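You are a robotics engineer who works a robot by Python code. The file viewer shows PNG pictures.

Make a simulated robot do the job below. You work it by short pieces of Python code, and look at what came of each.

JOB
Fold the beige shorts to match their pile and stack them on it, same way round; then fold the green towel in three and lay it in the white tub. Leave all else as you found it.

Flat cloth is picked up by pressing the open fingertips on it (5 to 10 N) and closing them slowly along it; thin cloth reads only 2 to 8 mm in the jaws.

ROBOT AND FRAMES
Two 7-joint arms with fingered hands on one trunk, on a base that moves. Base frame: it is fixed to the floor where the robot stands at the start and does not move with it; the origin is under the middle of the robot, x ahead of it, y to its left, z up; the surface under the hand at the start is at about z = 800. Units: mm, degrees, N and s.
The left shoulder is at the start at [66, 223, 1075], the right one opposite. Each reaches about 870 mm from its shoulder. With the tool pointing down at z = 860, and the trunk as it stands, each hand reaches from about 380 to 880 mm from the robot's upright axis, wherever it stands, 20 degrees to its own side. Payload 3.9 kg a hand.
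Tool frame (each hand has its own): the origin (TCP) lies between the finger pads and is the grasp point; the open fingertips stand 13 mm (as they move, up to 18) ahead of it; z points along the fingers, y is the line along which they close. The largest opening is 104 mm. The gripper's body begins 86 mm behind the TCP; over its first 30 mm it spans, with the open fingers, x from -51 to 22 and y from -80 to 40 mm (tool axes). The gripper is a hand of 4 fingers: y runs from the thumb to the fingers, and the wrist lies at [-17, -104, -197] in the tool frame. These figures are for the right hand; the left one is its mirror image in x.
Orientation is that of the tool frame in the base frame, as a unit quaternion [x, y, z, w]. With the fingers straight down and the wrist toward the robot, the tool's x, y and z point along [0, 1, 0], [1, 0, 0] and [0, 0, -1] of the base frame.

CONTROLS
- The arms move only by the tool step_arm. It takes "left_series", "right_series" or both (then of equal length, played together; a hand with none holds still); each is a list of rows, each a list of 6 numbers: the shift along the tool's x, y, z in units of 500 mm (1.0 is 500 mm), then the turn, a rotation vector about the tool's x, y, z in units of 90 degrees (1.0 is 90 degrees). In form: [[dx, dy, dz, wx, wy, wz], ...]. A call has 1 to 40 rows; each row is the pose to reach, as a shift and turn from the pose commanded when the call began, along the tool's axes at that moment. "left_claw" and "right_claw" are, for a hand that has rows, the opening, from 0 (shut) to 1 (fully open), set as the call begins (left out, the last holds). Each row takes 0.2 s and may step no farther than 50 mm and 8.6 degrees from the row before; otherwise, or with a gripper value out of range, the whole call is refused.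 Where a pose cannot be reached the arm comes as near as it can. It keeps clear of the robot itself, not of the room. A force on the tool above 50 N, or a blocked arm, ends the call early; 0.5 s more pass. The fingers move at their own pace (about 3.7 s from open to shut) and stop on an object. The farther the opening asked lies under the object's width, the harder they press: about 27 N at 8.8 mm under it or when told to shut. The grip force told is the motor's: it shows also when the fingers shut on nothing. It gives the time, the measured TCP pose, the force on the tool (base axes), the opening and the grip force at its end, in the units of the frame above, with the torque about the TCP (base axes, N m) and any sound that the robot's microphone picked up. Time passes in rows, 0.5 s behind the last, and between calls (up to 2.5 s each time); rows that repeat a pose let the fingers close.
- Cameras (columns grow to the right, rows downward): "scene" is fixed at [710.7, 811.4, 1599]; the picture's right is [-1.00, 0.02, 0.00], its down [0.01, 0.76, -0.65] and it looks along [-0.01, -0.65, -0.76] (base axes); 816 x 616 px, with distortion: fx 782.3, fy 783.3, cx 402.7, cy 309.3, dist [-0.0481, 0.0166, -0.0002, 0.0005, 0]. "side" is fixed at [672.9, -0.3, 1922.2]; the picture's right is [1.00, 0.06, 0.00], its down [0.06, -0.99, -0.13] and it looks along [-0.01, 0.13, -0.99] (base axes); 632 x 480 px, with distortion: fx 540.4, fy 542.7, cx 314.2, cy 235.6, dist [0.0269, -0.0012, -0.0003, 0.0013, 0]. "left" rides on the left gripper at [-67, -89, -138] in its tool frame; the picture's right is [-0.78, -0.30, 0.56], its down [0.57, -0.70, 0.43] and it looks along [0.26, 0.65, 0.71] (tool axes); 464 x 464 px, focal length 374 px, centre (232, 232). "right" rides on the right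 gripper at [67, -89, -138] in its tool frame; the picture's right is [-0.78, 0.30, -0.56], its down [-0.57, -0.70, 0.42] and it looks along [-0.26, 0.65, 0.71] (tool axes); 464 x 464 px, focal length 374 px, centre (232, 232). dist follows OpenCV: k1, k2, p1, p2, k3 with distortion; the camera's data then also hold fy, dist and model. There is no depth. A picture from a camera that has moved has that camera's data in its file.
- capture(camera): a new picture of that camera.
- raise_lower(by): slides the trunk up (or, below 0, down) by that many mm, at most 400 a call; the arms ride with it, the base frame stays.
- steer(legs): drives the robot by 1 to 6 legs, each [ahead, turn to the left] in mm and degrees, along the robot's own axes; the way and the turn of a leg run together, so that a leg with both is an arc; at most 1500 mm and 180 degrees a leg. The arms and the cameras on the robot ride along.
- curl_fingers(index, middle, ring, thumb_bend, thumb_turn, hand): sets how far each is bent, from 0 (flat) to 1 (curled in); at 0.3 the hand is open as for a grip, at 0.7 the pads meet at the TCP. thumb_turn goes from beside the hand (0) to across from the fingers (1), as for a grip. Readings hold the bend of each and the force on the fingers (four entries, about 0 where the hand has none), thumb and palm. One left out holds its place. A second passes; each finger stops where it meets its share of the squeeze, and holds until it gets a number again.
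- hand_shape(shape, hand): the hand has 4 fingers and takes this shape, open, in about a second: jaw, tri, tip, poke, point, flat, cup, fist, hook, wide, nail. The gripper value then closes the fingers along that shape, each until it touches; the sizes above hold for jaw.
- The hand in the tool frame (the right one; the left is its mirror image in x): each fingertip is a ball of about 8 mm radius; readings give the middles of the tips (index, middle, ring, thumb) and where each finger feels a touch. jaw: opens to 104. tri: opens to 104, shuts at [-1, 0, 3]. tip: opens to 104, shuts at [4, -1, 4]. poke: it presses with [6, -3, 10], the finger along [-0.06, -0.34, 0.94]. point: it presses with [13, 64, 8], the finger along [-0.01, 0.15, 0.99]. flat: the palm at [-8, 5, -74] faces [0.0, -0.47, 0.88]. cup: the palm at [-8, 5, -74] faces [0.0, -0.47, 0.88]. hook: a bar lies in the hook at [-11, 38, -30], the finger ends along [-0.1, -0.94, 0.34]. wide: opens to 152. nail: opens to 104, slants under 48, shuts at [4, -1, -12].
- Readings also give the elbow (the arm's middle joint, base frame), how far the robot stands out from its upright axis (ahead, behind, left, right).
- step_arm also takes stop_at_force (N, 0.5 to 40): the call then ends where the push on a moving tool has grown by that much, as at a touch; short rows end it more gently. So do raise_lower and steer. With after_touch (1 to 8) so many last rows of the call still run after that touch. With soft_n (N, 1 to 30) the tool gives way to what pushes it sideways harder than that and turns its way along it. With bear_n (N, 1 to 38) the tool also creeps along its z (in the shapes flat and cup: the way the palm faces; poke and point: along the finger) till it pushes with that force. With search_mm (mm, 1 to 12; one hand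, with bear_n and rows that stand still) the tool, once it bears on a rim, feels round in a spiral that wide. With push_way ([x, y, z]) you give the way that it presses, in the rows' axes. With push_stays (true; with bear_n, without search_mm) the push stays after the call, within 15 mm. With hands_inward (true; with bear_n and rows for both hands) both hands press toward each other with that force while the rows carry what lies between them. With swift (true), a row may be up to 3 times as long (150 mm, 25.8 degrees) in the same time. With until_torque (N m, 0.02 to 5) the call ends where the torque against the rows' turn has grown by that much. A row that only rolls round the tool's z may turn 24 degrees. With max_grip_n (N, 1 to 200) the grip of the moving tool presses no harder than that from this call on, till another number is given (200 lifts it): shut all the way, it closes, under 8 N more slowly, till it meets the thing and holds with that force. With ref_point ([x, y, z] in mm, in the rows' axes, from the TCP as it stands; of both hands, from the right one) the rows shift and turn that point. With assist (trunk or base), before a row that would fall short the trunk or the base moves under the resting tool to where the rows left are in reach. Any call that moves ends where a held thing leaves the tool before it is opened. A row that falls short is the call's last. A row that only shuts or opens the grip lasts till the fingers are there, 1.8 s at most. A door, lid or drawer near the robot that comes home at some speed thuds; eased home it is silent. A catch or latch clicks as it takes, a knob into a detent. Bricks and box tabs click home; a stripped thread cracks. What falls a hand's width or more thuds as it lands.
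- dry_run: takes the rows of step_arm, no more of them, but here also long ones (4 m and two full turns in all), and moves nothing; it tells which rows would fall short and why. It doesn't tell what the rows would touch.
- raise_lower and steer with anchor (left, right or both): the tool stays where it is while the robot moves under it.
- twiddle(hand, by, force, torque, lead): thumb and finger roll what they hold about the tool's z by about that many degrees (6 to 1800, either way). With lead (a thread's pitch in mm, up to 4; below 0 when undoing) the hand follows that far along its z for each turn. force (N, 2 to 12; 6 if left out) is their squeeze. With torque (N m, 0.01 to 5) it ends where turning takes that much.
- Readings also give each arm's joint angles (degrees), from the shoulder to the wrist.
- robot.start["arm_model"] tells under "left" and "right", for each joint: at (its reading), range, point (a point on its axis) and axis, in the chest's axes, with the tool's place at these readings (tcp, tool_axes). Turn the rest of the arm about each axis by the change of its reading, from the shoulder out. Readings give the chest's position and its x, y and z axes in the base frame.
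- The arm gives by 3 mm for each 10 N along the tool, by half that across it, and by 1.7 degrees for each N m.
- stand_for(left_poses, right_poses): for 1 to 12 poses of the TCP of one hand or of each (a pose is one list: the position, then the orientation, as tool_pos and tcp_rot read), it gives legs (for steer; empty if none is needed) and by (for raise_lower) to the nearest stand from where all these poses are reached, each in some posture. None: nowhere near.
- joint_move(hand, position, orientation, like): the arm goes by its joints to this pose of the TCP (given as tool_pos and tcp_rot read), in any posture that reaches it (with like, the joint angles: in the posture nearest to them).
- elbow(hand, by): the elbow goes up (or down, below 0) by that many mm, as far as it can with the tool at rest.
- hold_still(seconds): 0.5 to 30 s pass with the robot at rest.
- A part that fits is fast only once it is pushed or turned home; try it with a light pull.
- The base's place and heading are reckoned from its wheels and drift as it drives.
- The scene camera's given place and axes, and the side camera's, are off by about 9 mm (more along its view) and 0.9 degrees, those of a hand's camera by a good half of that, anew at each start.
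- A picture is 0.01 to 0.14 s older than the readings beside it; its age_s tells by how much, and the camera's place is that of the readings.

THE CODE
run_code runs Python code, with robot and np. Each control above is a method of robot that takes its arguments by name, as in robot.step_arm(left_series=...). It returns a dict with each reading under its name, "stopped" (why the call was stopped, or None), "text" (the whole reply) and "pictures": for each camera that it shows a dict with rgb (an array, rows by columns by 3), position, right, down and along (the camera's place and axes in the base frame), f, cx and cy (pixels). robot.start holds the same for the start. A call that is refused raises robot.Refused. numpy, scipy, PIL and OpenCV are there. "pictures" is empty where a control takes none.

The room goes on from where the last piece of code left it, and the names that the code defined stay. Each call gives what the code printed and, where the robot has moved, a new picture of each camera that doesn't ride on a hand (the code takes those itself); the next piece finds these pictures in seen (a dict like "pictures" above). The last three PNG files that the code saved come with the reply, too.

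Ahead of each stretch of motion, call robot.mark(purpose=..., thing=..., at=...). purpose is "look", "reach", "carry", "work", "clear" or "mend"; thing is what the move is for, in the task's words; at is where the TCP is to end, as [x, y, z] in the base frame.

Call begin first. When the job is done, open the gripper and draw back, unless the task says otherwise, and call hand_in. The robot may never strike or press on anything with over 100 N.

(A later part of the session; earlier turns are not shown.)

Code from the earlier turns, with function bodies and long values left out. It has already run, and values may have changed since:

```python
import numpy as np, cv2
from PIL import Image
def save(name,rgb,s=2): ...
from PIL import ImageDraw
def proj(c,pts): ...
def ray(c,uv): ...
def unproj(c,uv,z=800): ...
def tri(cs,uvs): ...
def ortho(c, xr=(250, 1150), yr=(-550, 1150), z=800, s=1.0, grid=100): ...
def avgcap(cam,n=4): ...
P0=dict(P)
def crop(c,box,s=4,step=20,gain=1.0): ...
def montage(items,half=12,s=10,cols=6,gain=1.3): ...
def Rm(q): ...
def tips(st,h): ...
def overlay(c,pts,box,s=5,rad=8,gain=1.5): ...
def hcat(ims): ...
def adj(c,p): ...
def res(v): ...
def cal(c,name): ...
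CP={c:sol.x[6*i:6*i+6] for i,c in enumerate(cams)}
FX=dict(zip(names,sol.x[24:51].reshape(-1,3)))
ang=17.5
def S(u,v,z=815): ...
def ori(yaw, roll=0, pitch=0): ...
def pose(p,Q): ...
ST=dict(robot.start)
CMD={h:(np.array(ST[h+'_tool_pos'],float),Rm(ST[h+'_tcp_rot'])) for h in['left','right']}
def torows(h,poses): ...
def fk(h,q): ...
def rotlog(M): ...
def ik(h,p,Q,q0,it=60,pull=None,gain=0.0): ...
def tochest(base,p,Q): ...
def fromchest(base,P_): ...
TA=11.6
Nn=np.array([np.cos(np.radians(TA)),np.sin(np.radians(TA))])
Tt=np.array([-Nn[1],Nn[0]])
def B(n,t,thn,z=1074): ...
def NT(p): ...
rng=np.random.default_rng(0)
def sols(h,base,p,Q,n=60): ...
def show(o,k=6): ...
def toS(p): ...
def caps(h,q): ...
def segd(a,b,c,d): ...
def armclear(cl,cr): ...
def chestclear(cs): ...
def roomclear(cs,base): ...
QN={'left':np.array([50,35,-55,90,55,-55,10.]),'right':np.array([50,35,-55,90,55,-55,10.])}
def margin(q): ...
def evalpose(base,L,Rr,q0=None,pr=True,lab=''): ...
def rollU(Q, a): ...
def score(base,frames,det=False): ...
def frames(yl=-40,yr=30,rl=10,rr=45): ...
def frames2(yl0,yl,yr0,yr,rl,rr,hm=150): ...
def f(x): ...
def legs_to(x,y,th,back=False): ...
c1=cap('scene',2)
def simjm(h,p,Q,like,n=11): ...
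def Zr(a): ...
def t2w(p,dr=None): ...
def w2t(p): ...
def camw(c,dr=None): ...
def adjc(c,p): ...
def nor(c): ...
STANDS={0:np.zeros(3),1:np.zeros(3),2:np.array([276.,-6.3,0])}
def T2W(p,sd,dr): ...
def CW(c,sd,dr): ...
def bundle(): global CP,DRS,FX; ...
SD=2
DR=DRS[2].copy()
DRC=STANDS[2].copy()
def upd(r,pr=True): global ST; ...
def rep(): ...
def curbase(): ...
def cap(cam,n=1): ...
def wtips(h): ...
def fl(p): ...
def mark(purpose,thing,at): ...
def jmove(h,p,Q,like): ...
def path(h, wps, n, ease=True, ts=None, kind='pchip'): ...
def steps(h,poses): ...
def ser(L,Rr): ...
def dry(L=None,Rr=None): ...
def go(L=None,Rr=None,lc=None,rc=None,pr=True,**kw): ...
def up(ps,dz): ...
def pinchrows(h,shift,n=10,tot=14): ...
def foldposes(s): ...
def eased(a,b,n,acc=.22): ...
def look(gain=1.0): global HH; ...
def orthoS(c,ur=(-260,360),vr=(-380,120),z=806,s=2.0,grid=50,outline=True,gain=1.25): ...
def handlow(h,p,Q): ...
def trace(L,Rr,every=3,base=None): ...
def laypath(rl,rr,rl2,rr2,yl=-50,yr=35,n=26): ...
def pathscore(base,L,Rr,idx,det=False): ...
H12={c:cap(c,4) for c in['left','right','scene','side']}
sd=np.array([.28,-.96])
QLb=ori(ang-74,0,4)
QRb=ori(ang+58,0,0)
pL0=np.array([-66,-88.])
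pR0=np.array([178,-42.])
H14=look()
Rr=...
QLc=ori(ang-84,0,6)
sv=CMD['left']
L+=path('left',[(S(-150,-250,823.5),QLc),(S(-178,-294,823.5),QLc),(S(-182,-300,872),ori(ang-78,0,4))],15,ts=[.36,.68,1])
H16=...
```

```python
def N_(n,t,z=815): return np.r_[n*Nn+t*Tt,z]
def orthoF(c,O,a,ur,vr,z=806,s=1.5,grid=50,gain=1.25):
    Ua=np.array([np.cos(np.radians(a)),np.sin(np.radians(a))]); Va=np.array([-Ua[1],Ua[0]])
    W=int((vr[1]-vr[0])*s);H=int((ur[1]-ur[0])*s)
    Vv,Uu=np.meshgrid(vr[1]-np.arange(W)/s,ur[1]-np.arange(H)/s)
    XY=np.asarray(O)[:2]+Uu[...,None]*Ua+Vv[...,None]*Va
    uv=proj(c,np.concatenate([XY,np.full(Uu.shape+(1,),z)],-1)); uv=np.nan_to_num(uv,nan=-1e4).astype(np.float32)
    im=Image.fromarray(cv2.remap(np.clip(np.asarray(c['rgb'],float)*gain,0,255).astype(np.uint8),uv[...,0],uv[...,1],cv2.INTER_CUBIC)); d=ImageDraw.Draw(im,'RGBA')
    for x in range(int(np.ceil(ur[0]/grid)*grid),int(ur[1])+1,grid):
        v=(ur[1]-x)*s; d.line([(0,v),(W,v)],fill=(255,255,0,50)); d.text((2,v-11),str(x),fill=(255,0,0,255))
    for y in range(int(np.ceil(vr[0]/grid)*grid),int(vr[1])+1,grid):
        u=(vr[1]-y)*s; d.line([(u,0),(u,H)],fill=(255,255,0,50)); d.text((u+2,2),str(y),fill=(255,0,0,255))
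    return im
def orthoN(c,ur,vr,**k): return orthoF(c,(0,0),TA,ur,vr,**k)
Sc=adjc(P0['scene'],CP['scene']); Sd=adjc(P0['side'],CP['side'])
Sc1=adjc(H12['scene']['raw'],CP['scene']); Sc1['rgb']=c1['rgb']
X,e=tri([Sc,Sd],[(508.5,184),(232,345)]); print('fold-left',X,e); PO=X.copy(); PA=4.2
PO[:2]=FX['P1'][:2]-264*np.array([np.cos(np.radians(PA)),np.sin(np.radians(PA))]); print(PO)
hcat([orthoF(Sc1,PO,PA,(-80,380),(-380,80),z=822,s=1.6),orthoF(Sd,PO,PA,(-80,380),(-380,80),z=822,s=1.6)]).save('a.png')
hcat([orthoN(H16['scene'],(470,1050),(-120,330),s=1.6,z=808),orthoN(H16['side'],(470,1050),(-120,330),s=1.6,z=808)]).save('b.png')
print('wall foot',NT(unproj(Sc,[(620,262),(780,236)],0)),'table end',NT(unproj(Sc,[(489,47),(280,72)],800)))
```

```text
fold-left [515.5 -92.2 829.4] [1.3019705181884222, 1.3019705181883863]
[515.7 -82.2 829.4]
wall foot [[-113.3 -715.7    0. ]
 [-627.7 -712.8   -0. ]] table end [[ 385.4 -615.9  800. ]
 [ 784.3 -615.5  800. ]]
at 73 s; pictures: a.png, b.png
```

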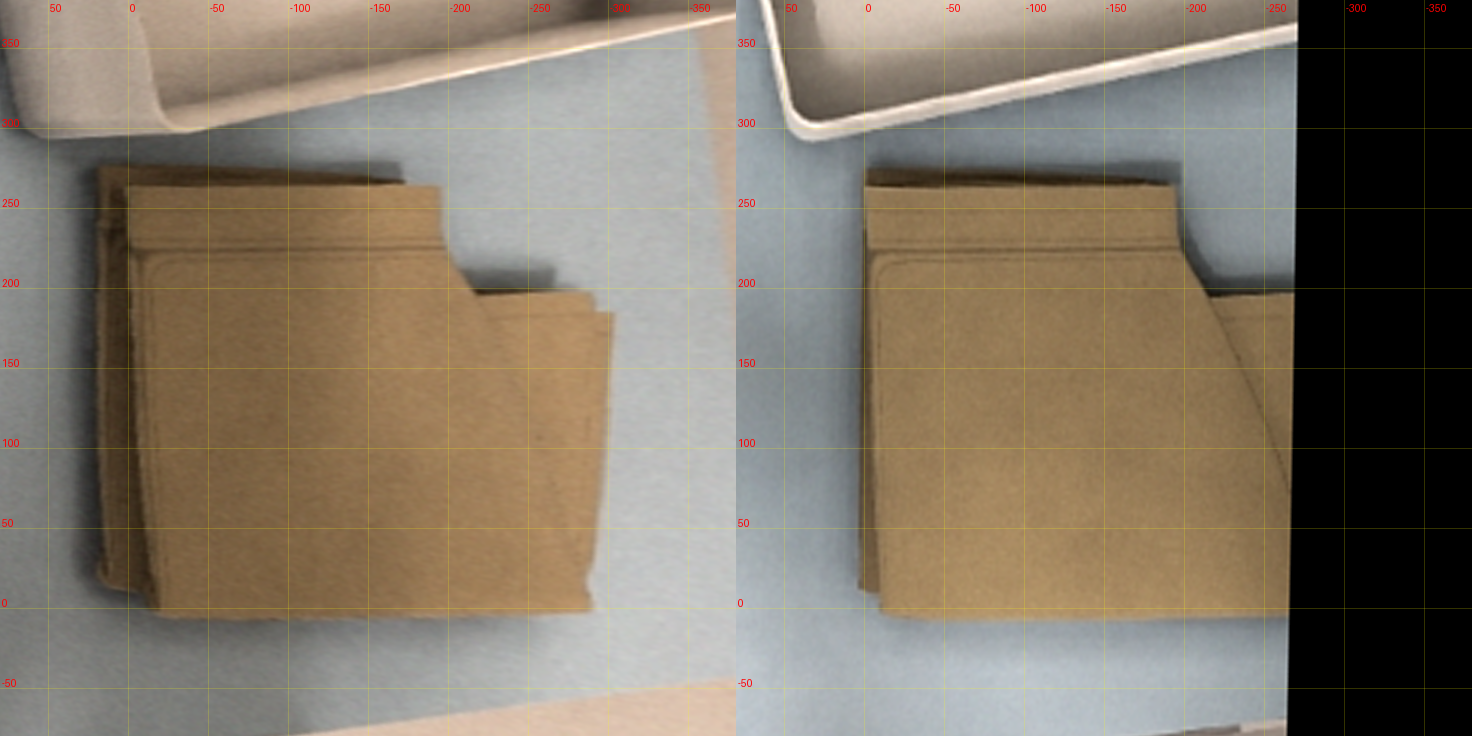

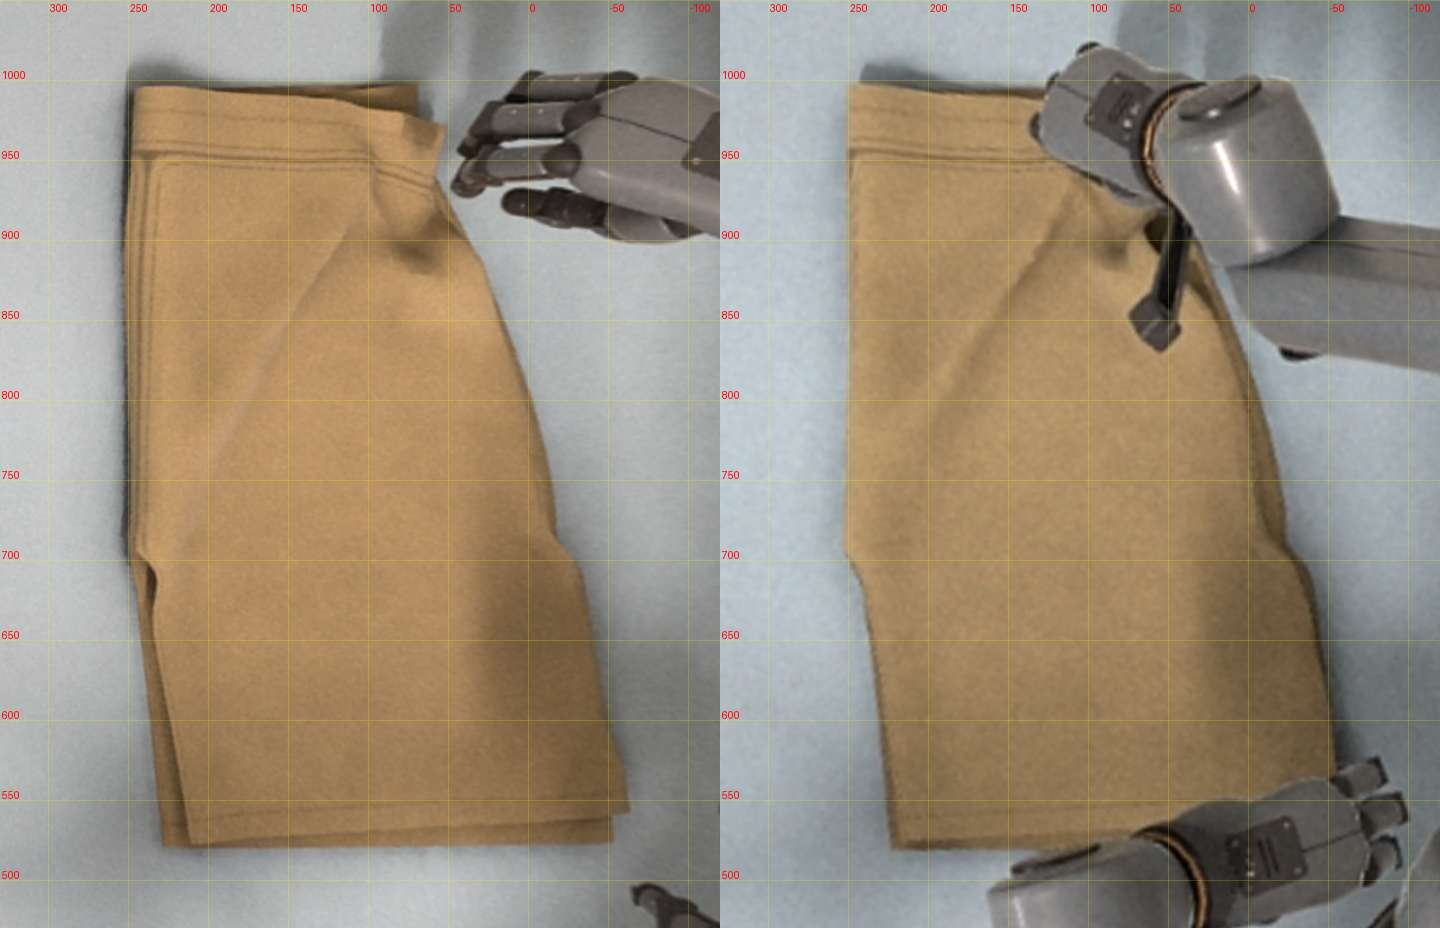

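```python
PUa=np.array([np.cos(np.radians(PA)),np.sin(np.radians(PA))]); PVa=np.array([-PUa[1],PUa[0]])
def Pf(a,b,z): return np.r_[PO[:2]+a*PUa+b*PVa,z]
def toP(p): p=np.asarray(p,float); d=p[...,:2]-PO[:2]; return np.stack([d@PUa,d@PVa,p[...,2]],-1)
def roomclear(cs,base):
    m=1e9; w=1e9
    for a,b,r in cs[:4]+cs[6:]:
        for p in NT(fromchest(base,np.array([a,(a+b)/2,b]))):
            m=min(m,np.hypot(max(0,381-p[0]),max(0,p[2]-800))-r); w=min(w,1110-p[0]-r,p[1]+712-r)
    return m,w
def score(base,frames,det=False):
    q={h:QN[h].copy() for h in QN}; sc=[]
    for L,Rr in frames:
        cs={}; s=[]
        for h,T in(('left',L),('right',Rr)):
            pc,Qc=tochest(base,*T); q[h],e,a,pts=ik(h,pc,Qc,q[h],it=25,pull=QN[h],gain=.25)
            cs[h]=caps(h,q[h]); rc=roomclear(cs[h],base)
            s+= [margin(q[h])*3-e*2-a*4, (q[h][3]-38)*3, chestclear(cs[h]), rc[0]+40, rc[1]-30]
        s.append(armclear(cs['left'],cs['right'])+40); sc.append(s)
    sc=np.array(sc)
    return sc if det else sc.min()
def pairN(n,z,pt): return (N_(n,222,z),ori(TA,0,pt)),(N_(n,18,z),ori(TA,0,pt))
def pairP(a,z,pt): return (Pf(a,-33,z),ori(PA,0,pt)),(Pf(a,-237,z),ori(PA,0,pt))
Fpick=[pairN(724,817,0),pairN(724,1110,-20)]
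Flay=[pairP(280,1100,-30),pairP(160,1000,-38),pairP(28,852,-50),pairP(-20,865,-50)]
lo=np.array([-100,-300,-40,1050,-45]); hi=np.array([280,100,40,1350,30])
def f(x,same=False): return min(score(B(x[0],x[1],x[2],x[3]),Fpick),score(B(x[0],x[1],x[2] if same else x[4],x[3]),Flay))
for same in(True,False):
    best=np.array([80,-120,0,1170,-15.]); bs=f(best,same)
    for i in range(500):
        x=np.clip(best+(hi-lo)*rng.normal(size=5)*.1*(rng.random(5)<.6),lo,hi); s=f(x,same)
        if s>bs: best,bs=x,s
    print(same,bs,best); print(score(B(*best[:4]),Fpick,True)); print(score(B(best[0],best[1],best[2] if same else best[4],best[3]),Flay,True))
```

```text
True 41.96667232745181 [  50.7  -56.4   -3.2 1208.3    7.1]
[[169.6 148.4 138.  155.  376.   75.   42.5  45.8 155.  350.8  62. ]
 [ 90.2 227.8 154.1 294.7 420.1  90.8 143.3  77.1 320.1 348.6  62. ]]
[[ 90.1  89.4  65.3 326.3 357.4 120.6 197.4 146.2 291.4 127.8  62. ]
 [ 99.3 155.   53.7 220.5 374.   58.8 259.2  89.3 233.7 195.   62. ]
 [ 74.  137.7  43.8  84.3 392.   62.2 255.8  45.1 101.8 213.9  62. ]
 [ 56.1 157.8  43.  121.3 398.2  42.  276.   46.1 138.6 220.1  62. ]]
False 55.584815065772254 [  -9.5  -18.7    5.3 1175.3  -14.8]
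[[166.2  76.5 103.9 155.  376.  118.9  59.4  75.  155.  376.   62. ]
 [144.1 162.8 130.4 317.1 420.1  97.6 144.5 101.3 305.3 370.3  62. ]]
[[116.5  64.   80.5 326.7 357.4 200.9 107.3 127.1 339.6 177.2  62. ]
 [108.6 146.4  74.7 213.4 374.  120.7 197.3 108.1 240.6 195.6  62. ]
 [ 74.4 143.   62.5  84.2 392.   92.9 225.1  59.  101.8 213.6  62. ]
 [ 55.6 163.9  60.4 121.3 398.2  65.3 252.7  60.4 138.6 219.8  62. ]]
at 73 s; pictures: none, as the robot has not moved
```

```python
def basesim(L,Rr,bases,q=None):
    q=q or {h:np.array(ST[h+'_joint angles']) for h in['left','right']}
    for b in bases:
        cs={}; s=''
        for h,T in(('left',L),('right',Rr)):
            q[h],e,a,pts=ik(h,*tochest(b,*T),q[h],it=25,pull=QN[h],gain=.05); cs[h]=caps(h,q[h])
            s+=' | %s e%.0f m%.0f %s ch%.0f tb%.0f wl%.0f'%(h[0],e,margin(q[h]),q[h].round().astype(int),chestclear(cs[h]),*roomclear(cs[h],b))
        print(NT(np.array([b[0],b[1],b[3]])).round(),round(b[2]-TA),s,'aa%.0f'%armclear(cs['left'],cs['right']))
Lh=(N_(724,250,885),ori(TA-12)); Rh=(N_(745,10,880),ori(TA+18))
L=path('left',[(N_(620,110,895),ori(TA-45)),Lh],16,kind='cubic'); Rr=path('right',[(N_(840,35,890),ori(TA+38)),Rh],16,kind='cubic')
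print(steps('left',L),steps('right',Rr)); trace(L,Rr,3); dry(L,Rr)
basesim(Lh,Rh,[B(274,-64,t,1170) for t in(55,40,25,10,-2)]+[B(n,-60,-2,1170) for n in(200,130,60)])
```

```text
(np.float64(29.526853168579475), np.float64(5.238936252479055)) (np.float64(16.54794909663028), np.float64(3.19751638816546))
0  | l e0 m20 [ 83  13 -90 124  72 -47   2] ch5 tb174 wl533 low56 ez1139 | r e0 m26 [ -4 115 -37 118  47 -12  63] ch176 tb168 wl159 low52 ez1277 aa99
3  | l e0 m20 [ 76  20 -85 124  71 -51   2] ch50 tb183 wl519 low65 ez1117 | r e0 m18 [ 17 120 -61 126  26 -15  87] ch172 tb177 wl197 low61 ez1297 aa128
6  | l e0 m24 [ 71  26 -79 120  70 -53   2] ch95 tb192 wl491 low76 ez1101 | r e0 m6 [ 31 126 -77 138  18 -25 101] ch167 tb187 wl250 low71 ez1313 aa80
9  | l e0 m33 [ 67  26 -74 111  66 -55   7] ch95 tb193 wl458 low77 ez1086 | r e0 m0 [ -2 139 -50 144   0 -28 140] ch141 tb188 wl304 low72 ez1375 aa76
12  | l e0 m45 [ 65  22 -71  99  60 -56  15] ch87 tb187 wl420 low71 ez1074 | r e29 m0 [-21 147 -37 144  -9 -32 165] ch126 tb164 wl327 low66 ez1386 aa125
15  | l e0 m42 [ 65  19 -69  93  56 -57  17] ch82 tb183 wl402 low67 ez1066 | r e44 m0 [-27 147 -33 144  -8 -36 170] ch127 tb150 wl336 low62 ez1378 aa127
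right hand would fall short: row 11, 12, 13, 14, 15, 16 (row 11: joint 2, 4 at its end (1 is at the shoulder); short by 7.0 mm and 1.0 degrees; another posture of the arm reaches the last pose; with assist the robot looks for a place from which the rows are in reach)
[ 274.  -64. 1170.] 55  | l e0 m44 [ 68  21 -73  94  58 -54  20] ch87 tb183 wl402 | r e44 m0 [-27 147 -32 144  -7 -36 169] ch126 tb150 wl336 aa126
[ 274.  -64. 1170.] 40  | l e0 m35 [ 54  39 -62 109  50 -59  26] ch116 tb183 wl402 | r e21 m0 [-66 127  36 144  32 -62 119] ch119 tb187 wl346 aa105
[ 274.  -64. 1170.] 25  | l e0 m22 [ 38  58 -50 122  47 -60  31] ch149 tb183 wl402 | r e12 m0 [-66 147  44 138  34 -53 122] ch126 tb185 wl338 aa121
[ 274.  -64. 1170.] 10  | l e0 m11 [ 14  81 -34 133  47 -51  40] ch182 tb183 wl402 | r e78 m0 [-66 147  51 137  35 -43 111] ch125 tb220 wl248 aa195
[ 274.  -64. 1170.] -2  | l e0 m5 [ 20 117 -59 139  27 -22  76] ch175 tb183 wl402 | r e136 m0 [-66 147  56 139  34 -37 104] ch121 tb242 wl193 aa255
[ 200.  -60. 1170.] -2  | l e0 m16 [ 24 100 -49 128  49 -34  53] ch184 tb183 wl402 | r e158 m0 [-66 147  55 132  35 -31 101] ch124 tb247 wl197 aa272
[ 130.  -60. 1170.] -2  | l e0 m30 [ 29  84 -45 114  57 -44  39] ch180 tb183 wl402 | r e188 m0 [-66 147  53 126  31 -25 103] ch124 tb246 wl196 aa286
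[  60.  -60. 1170.] -2  | l e0 m47 [ 37  69 -44  97  59 -51  28] ch164 tb183 wl402 | r e226 m0 [-66 147  53 121  33 -21 100] ch124 tb250 wl196 aa298
at 73 s; pictures: scene, side
```

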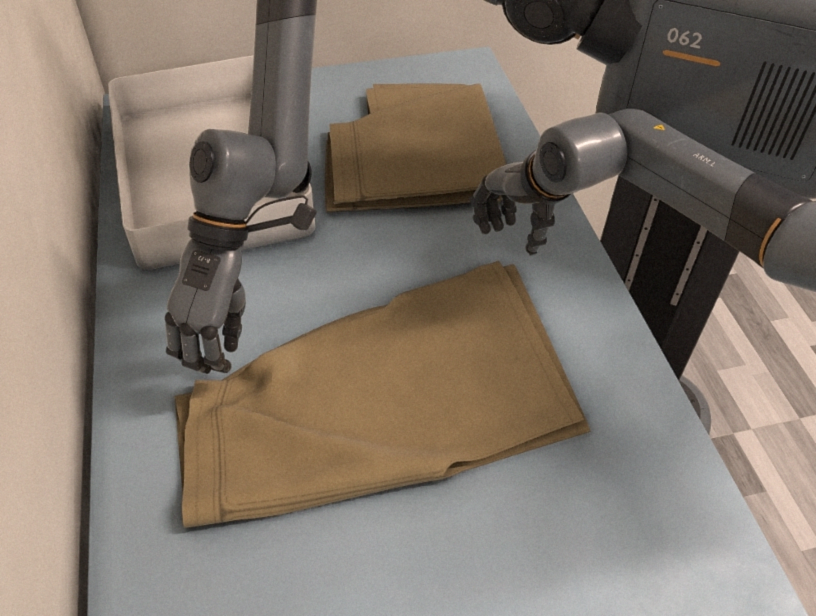

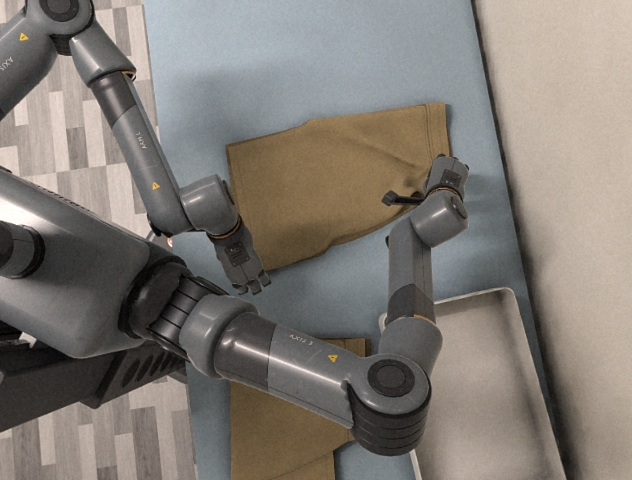

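```python
tb=B(62,-58,-2,1228)
print(score(tb,Fpick,True)); print(score(tb,Flay,True))
def steer(legs,**kw):
    # drive, and carry the drift estimate along (the wheels over-read turns by about 1.9 %)
    global DR,DRC,SD
    b0=curbase(); t0=np.array(ST['chest position'],float); a=np.array(ST['chest axes'][0]); h0=np.degrees(np.arctan2(a[1],a[0]))
    r=robot.steer(legs=legs,**kw)
    t1=np.array(r['chest position'],float); a=np.array(r['chest axes'][0]); h1=np.degrees(np.arctan2(a[1],a[0]))
    net=(h1-h0+180)%360-180; pre=0; w=0
    cum=0
    for d,t in legs: pre+=abs(d)*(cum+t/2); w+=abs(d); cum+=t
    mid=DR[2]-0.019*(pre/w if w else 0)
    pw=np.array([b0[0],b0[1],0])+Zr(mid)@((t1-t0)*[1,1,0])
    SD+=1; DRC=t1*[1,1,0]; DR=np.array([pw[0]-DRC[0],pw[1]-DRC[1],DR[2]-0.019*net]); STANDS[SD]=DRC.copy(); print('drift guess',DR)
    return upd(r)
b0=curbase(); d=np.array(b0[:2])-tb[:2]; hd=np.degrees(np.arctan2(d[1],d[0])); print(hd-TA,np.linalg.norm(d))
mark('reach','beige shorts',N_(724,222,817))
upd(robot.raise_lower(by=58),False)
steer([[0.,float((hd-b0[2])/0.981)],[-float(np.linalg.norm(d)),0.]])
H17=look()
```

```text
[[172.6 145.4 133.8 155.  376.   79.2  49.5  45.1 155.  350.5  62. ]
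 [ 85.9 232.1 151.1 300.8 420.1  87.  153.9  77.3 321.1 343.8  62. ]]
[[ 85.9  92.4  61.8 333.  357.4 111.8 206.2 143.2 289.7 135.1  62. ]
 [ 96.4 152.4  49.8 223.3 374.   55.4 262.6  80.9 242.3 194.8  62. ]
 [ 72.8 128.   38.3  84.4 392.   68.1 249.9  48.3 101.8 213.9  62. ]
 [ 55.1 148.2  37.9 121.3 398.2  46.9 268.5  49.1 138.6 220.1  62. ]]
-1.677731563290644 212.06221660304513
drift guess [ 5.3 -0.9 -0.2]
t 78.5 stopped None base NT [  66.7  -55.  1227.8] thn -2.9
  left [ 264.9 -213.6  929.5] S [-515.7 -483.6  929.5] NT [ 216.5 -262.5] F [0.4, 0.5, 0.5] w 43.2 g 0.1 ff [0.0, 0.0, 0.1, 0.0, 0.1, 0.1]
     q [85.7, 12.6, -91.6, 124.6, 73.0, -45.0, 3.2] elbow NT [ 447.  100. 1209.]
  right [ 624.1 -432.1  926.2] S [-238.8 -800.1  926.2] NT [ 524.4 -548.8] F [0.4, -0.2, -0.4] w 13.1 g 0.1 ff [0.0, 0.0, 0.1, 0.0, 0.1, 0.0]
     q [-8.0, 115.3, -32.3, 117.3, 49.1, -11.9, 60.8] elbow NT [ 135. -551. 1334.]
at 78 s; pictures: scene, side, a.png
```

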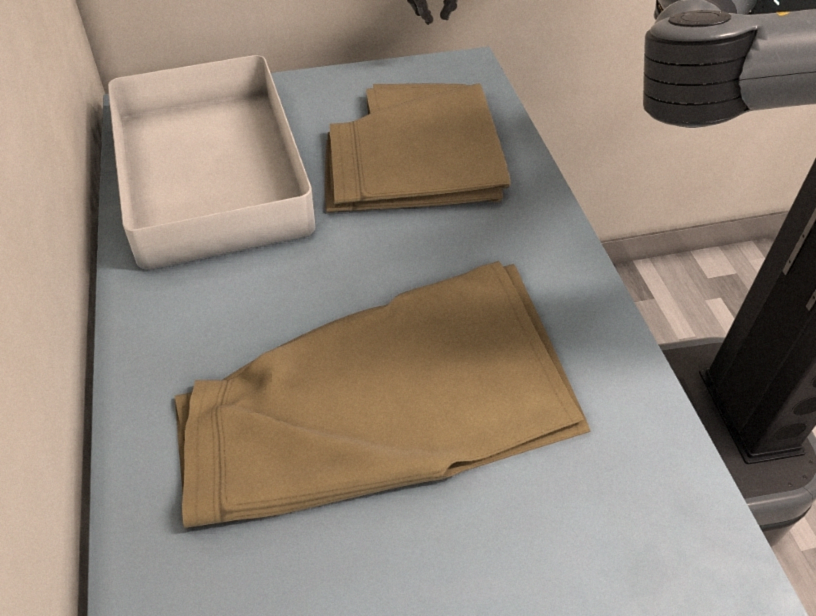

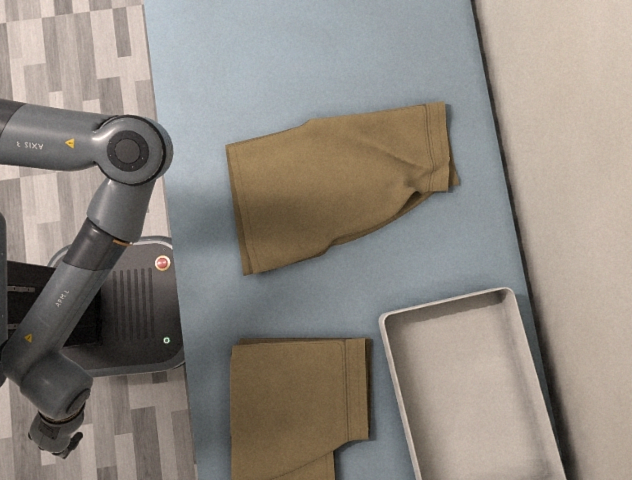

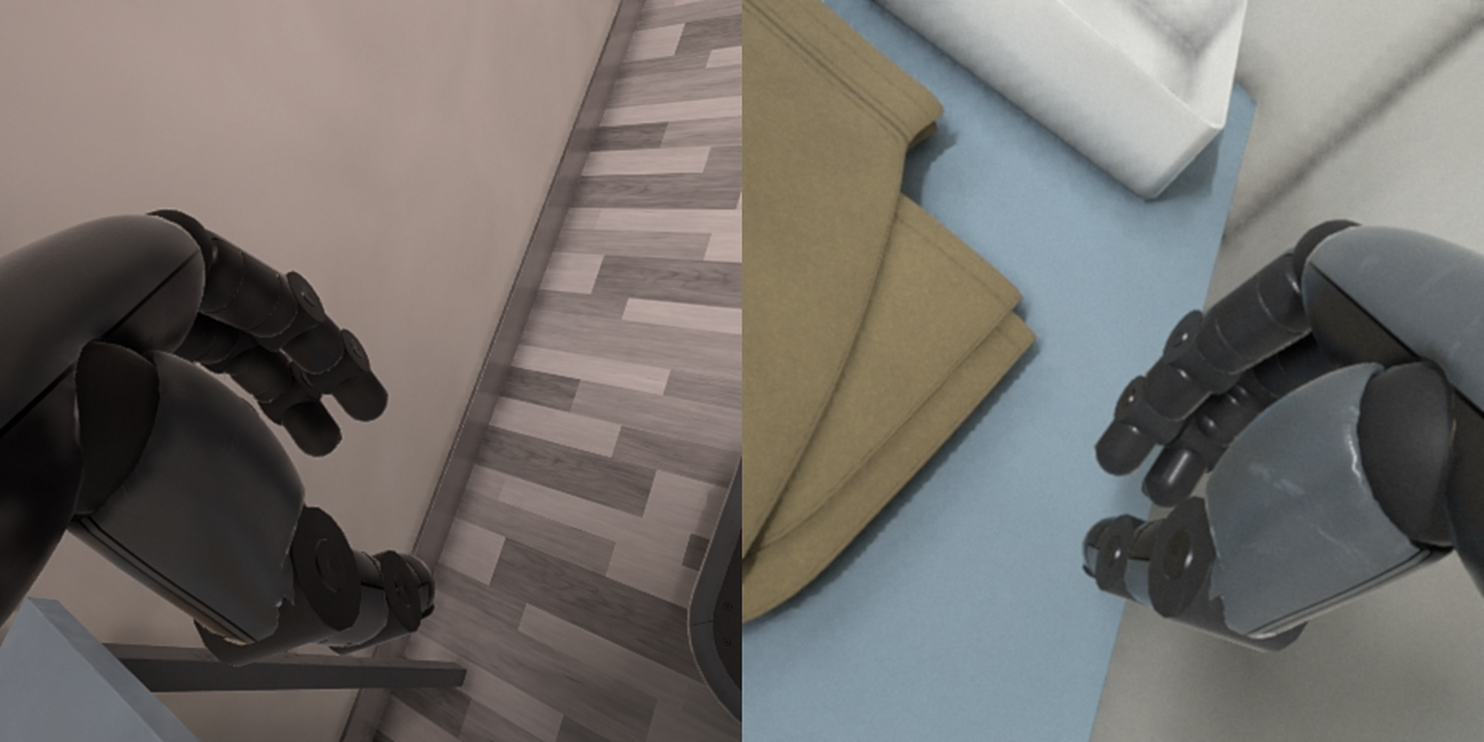

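```python
def yawof(Q): return np.degrees(np.arctan2(Q[1,1],Q[0,1]))
print(yawof(CMD['left'][1])-TA,yawof(CMD['right'][1])-TA)
L=path('left',[(N_(400,-130,925),ori(TA-85)),(N_(620,110,915),ori(TA-30)),(N_(724,224,862),ori(TA,0,-1))],28,ts=[.33,.7,1],kind='cubic')
Rr=path('right',[(N_(620,-440,925),ori(TA)),(N_(700,-190,915),ori(TA+2)),(N_(724,12,862),ori(TA,0,-1.3))],28,ts=[.3,.66,1],kind='cubic')
print(steps('left',L),steps('right',Rr)); trace(L,Rr,4)
if dry(L,Rr):
    go(L,Rr,lc=.72,rc=.72); H18=look()
    T=np.vstack([wtips('left'),wtips('right')])
    overlay(H18['scene'],T,(330,240,520,470),5).save('b.png'); overlay(H18['side'],T,(280,100,400,270),6).save('c.png')
```

```text
-130.64327630161807 -2.380500198557293
(np.float64(42.911423754160175), np.float64(6.806256806256787)) (np.float64(35.44437399719532), np.float64(0.36666195090827547))
0  | l e0 m19 [ 83  13 -91 125  72 -47   3] ch3 tb255 wl439 low112 ez1198 | r e0 m26 [ -4 114 -35 118  51 -13  58] ch178 tb224 wl100 low108 ez1329 aa99
4  | l e0 m14 [ 72  24 -89 130  62 -52   9] ch29 tb239 wl480 low110 ez1159 | r e0 m27 [  9 105 -40 117  56 -24  50] ch184 tb224 wl96 low108 ez1288 aa143
8  | l e0 m7 [ 58  44 -82 137  50 -53  17] ch80 tb224 wl569 low107 ez1135 | r e0 m29 [ 21  87 -42 115  51 -42  47] ch184 tb223 wl95 low107 ez1210 aa200
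12  | l e0 m6 [ 45  65 -69 138  48 -50  24] ch132 tb223 wl601 low107 ez1153 | r e0 m33 [ 32  66 -46 111  40 -58  51] ch162 tb223 wl131 low107 ez1136 aa175
16  | l e0 m16 [ 36  74 -57 128  49 -46  34] ch170 tb218 wl518 low102 ez1172 | r e0 m43 [ 43  45 -53 101  30 -69  57] ch125 tb215 wl211 low99 ez1090 aa162
20  | l e0 m32 [ 32  71 -51 112  44 -47  43] ch167 tb195 wl454 low80 ez1151 | r e0 m44 [ 50  25 -59  86  22 -71  63] ch88 tb191 wl303 low76 ez1071 aa116
24  | l e0 m45 [ 30  63 -48  99  37 -50  50] ch157 tb166 wl417 low51 ez1117 | r e0 m34 [ 54  11 -63  70  18 -69  68] ch60 tb165 wl379 low50 ez1070 aa45
27  | l e0 m48 [ 30  60 -46  96  35 -51  50] ch153 tb159 wl408 low44 ez1105 | r e0 m31 [ 55   8 -64  65  17 -67  69] ch54 tb159 wl382 low44 ez1072 aa30
every row is in reach
t 84.3 stopped None base NT [  63.6  -54.  1228.5] thn -2.9
  left [661.8 364.2 861.6] S [ 36.6 -51.9 861.6] NT [721.5 223.7] F [0.5, -0.1, 0.0] w 74.8 g 0.0 ff [0.1, 0.0, 0.0, 0.0, 0.1, 0.0]
     q [52.8, 71.4, -80.3, 96.9, 38.3, -38.2, 69.8] elbow NT [ 330.  394. 1193.]
  right [704.5 157.  864.2] S [  15.  -262.4  864.2] NT [721.7  12.1] F [-0.1, -0.2, -0.1] w 75.7 g 0.1 ff [0.0, 0.0, 0.1, 0.0, 0.0, 0.0]
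     q [56.3, 8.6, -65.9, 66.0, 18.7, -67.0, 70.4] elbow NT [ 382. -267. 1077.]
  extra {"left joints allow a turn about the tool's z of": [20.0, -50.0], "right joints allow a turn about the tool's z of": [40.0, -80.0]}
at 84 s; pictures: scene, side, a.png, b.png, c.png
```

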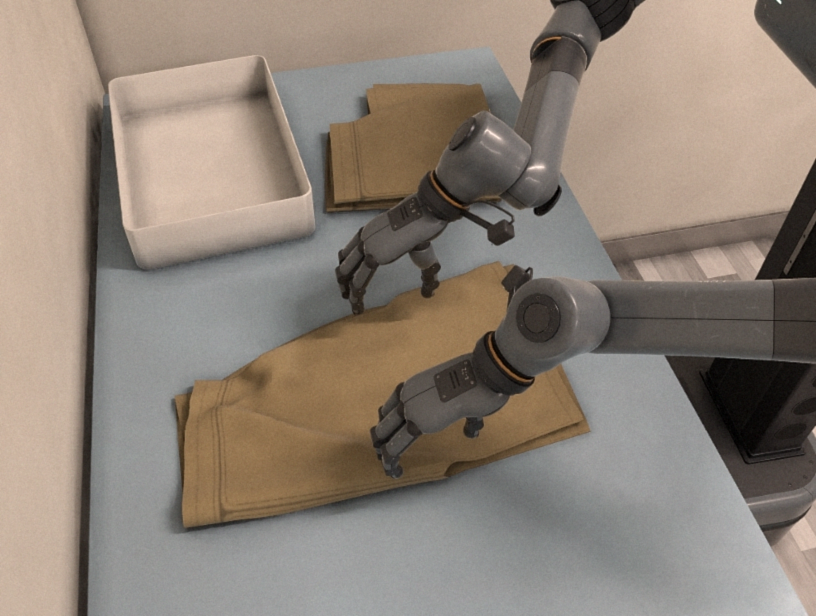

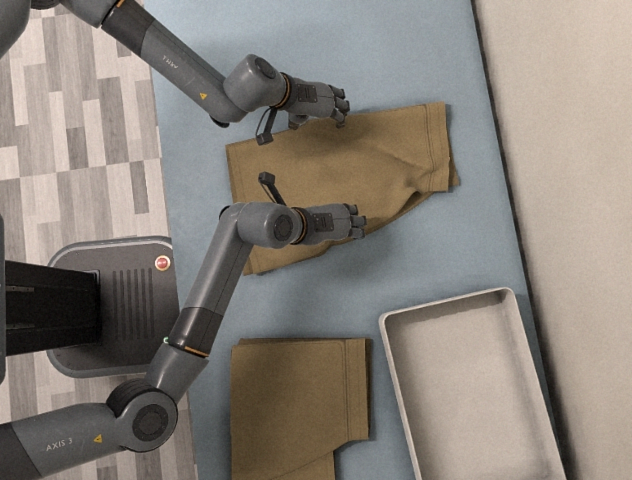

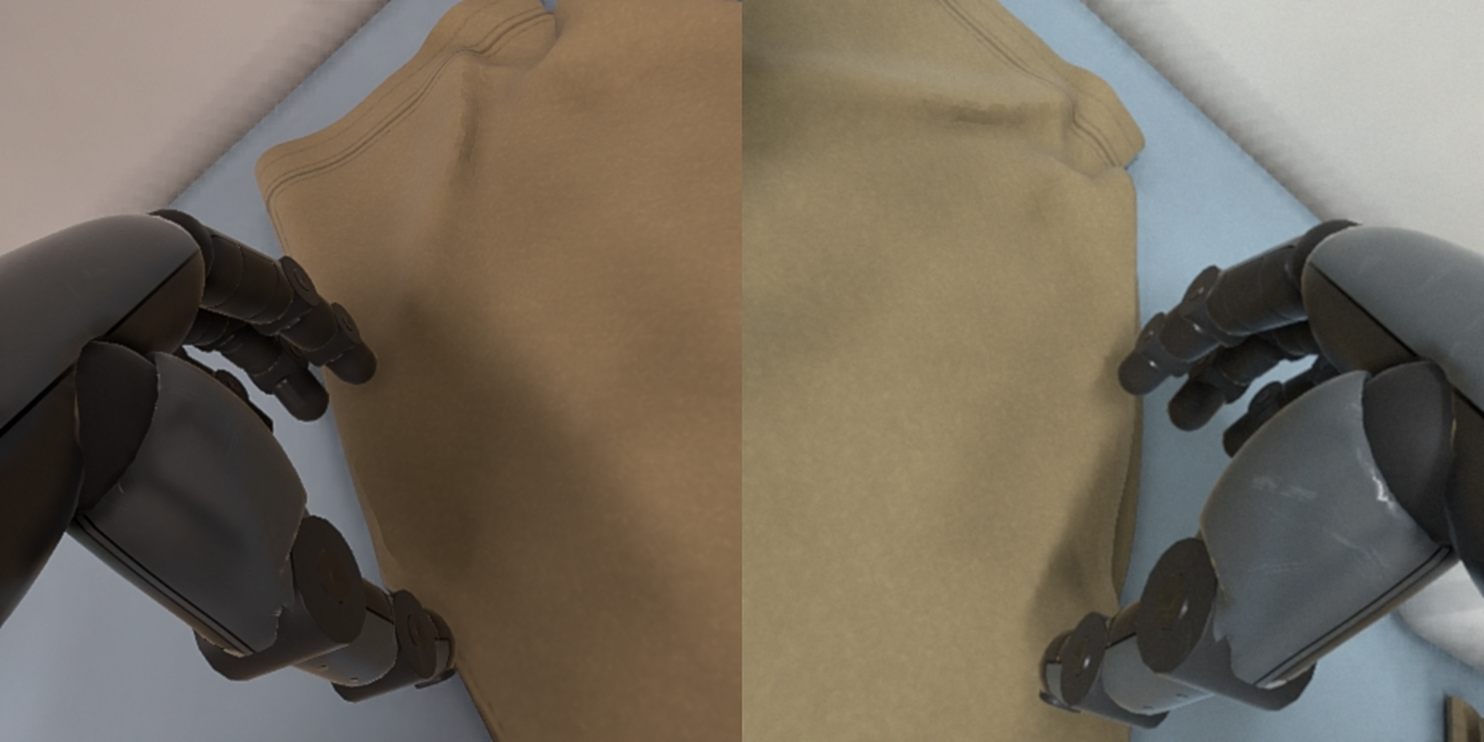

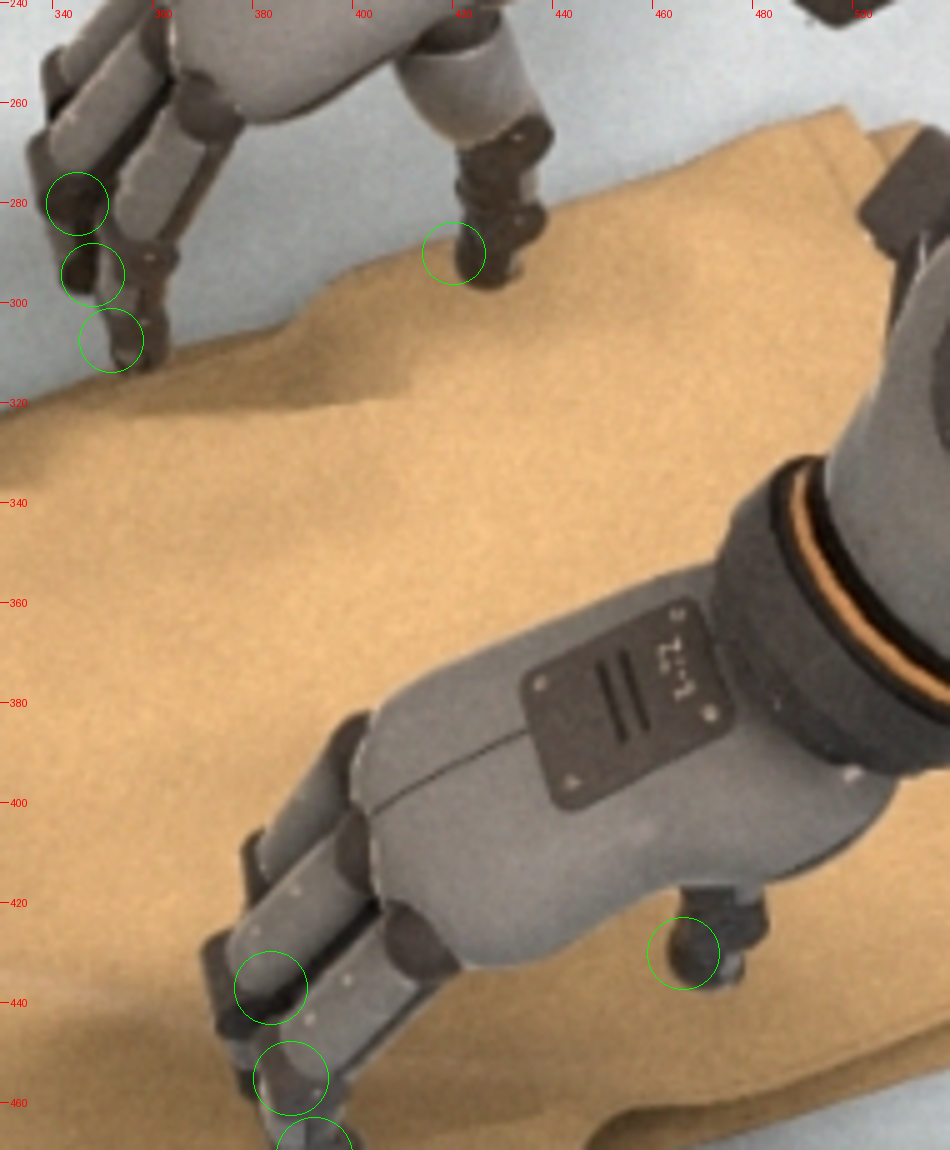

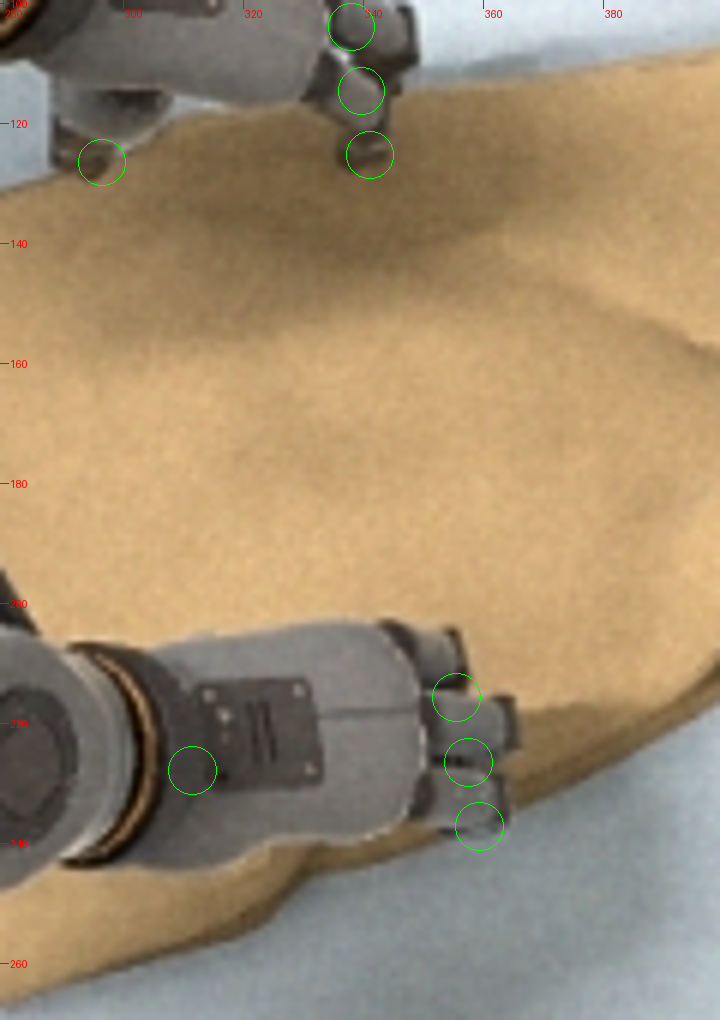

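```python
DR[0]-=5.5; upd({},False)
L=path('left',[(N_(724,220,840),ori(TA,0,-1)),(N_(724,220,824),ori(TA,0,-1))],6); Rr=path('right',[(N_(725,24,843),ori(TA,0,-1.3)),(N_(725,24,827),ori(TA,0,-1.3))],6)
if dry(L,Rr):
    go(L,Rr,pr=False)
    go([L[-1]]*8,[Rr[-1]]*8,bear_n=7)
    for h in['left','right']: print(NT(wtips(h)))
    H19=look(); hcat([orthoN(H19['scene'],(470,1050),(-120,330),s=1.6,z=808),orthoN(H19['side'],(470,1050),(-120,330),s=1.6,z=808)]).save('b.png')
```

```text
every row is in reach
t 87.9 stopped None base NT [  56.6  -53.7 1228.5] thn -2.9
  left [664.9 360.7 815.3] S [ 38.5 -56.2 815.3] NT [723.8 219.6] F [1.2, 0.9, 7.6] w 75.2 g 0.1 ff [0.0, 0.1, 0.0, 0.0, 0.0, 0.1]
     q [49.1, 64.4, -80.0, 88.3, 33.1, -35.5, 71.9] elbow NT [ 335.  379. 1159.]
  right [705.4 169.1 816.2] S [  19.6 -251.2  816.2] NT [725.   23.8] F [2.0, -0.9, 6.9] w 75.2 g 0.1 ff [0.0, 0.1, 0.1, 0.0, 0.0, 0.0]
     q [57.0, 1.3, -68.7, 50.6, 18.3, -58.4, 70.8] elbow NT [ 370. -229. 1074.]
  extra {'left_mean force': [0.48, 0.42, 4.25], 'right_mean force': [0.94, -0.36, 3.86], "left joints allow a turn about the tool's z of": [20.0, -40.0], "right joints allow a turn about the tool's z of": [20.0, -60.0]}
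[[769.  208.6 812.2]
 [769.4 231.5 811.8]
 [768.8 252.8 815.6]
 [678.1 219.  811.1]]
[[770.1  34.9 812.9]
 [770.8  12.7 813.1]
 [770.6  -9.2 816.4]
 [679.5  23.7 811.7]]
at 88 s; pictures: scene, side, a.png, b.png
```

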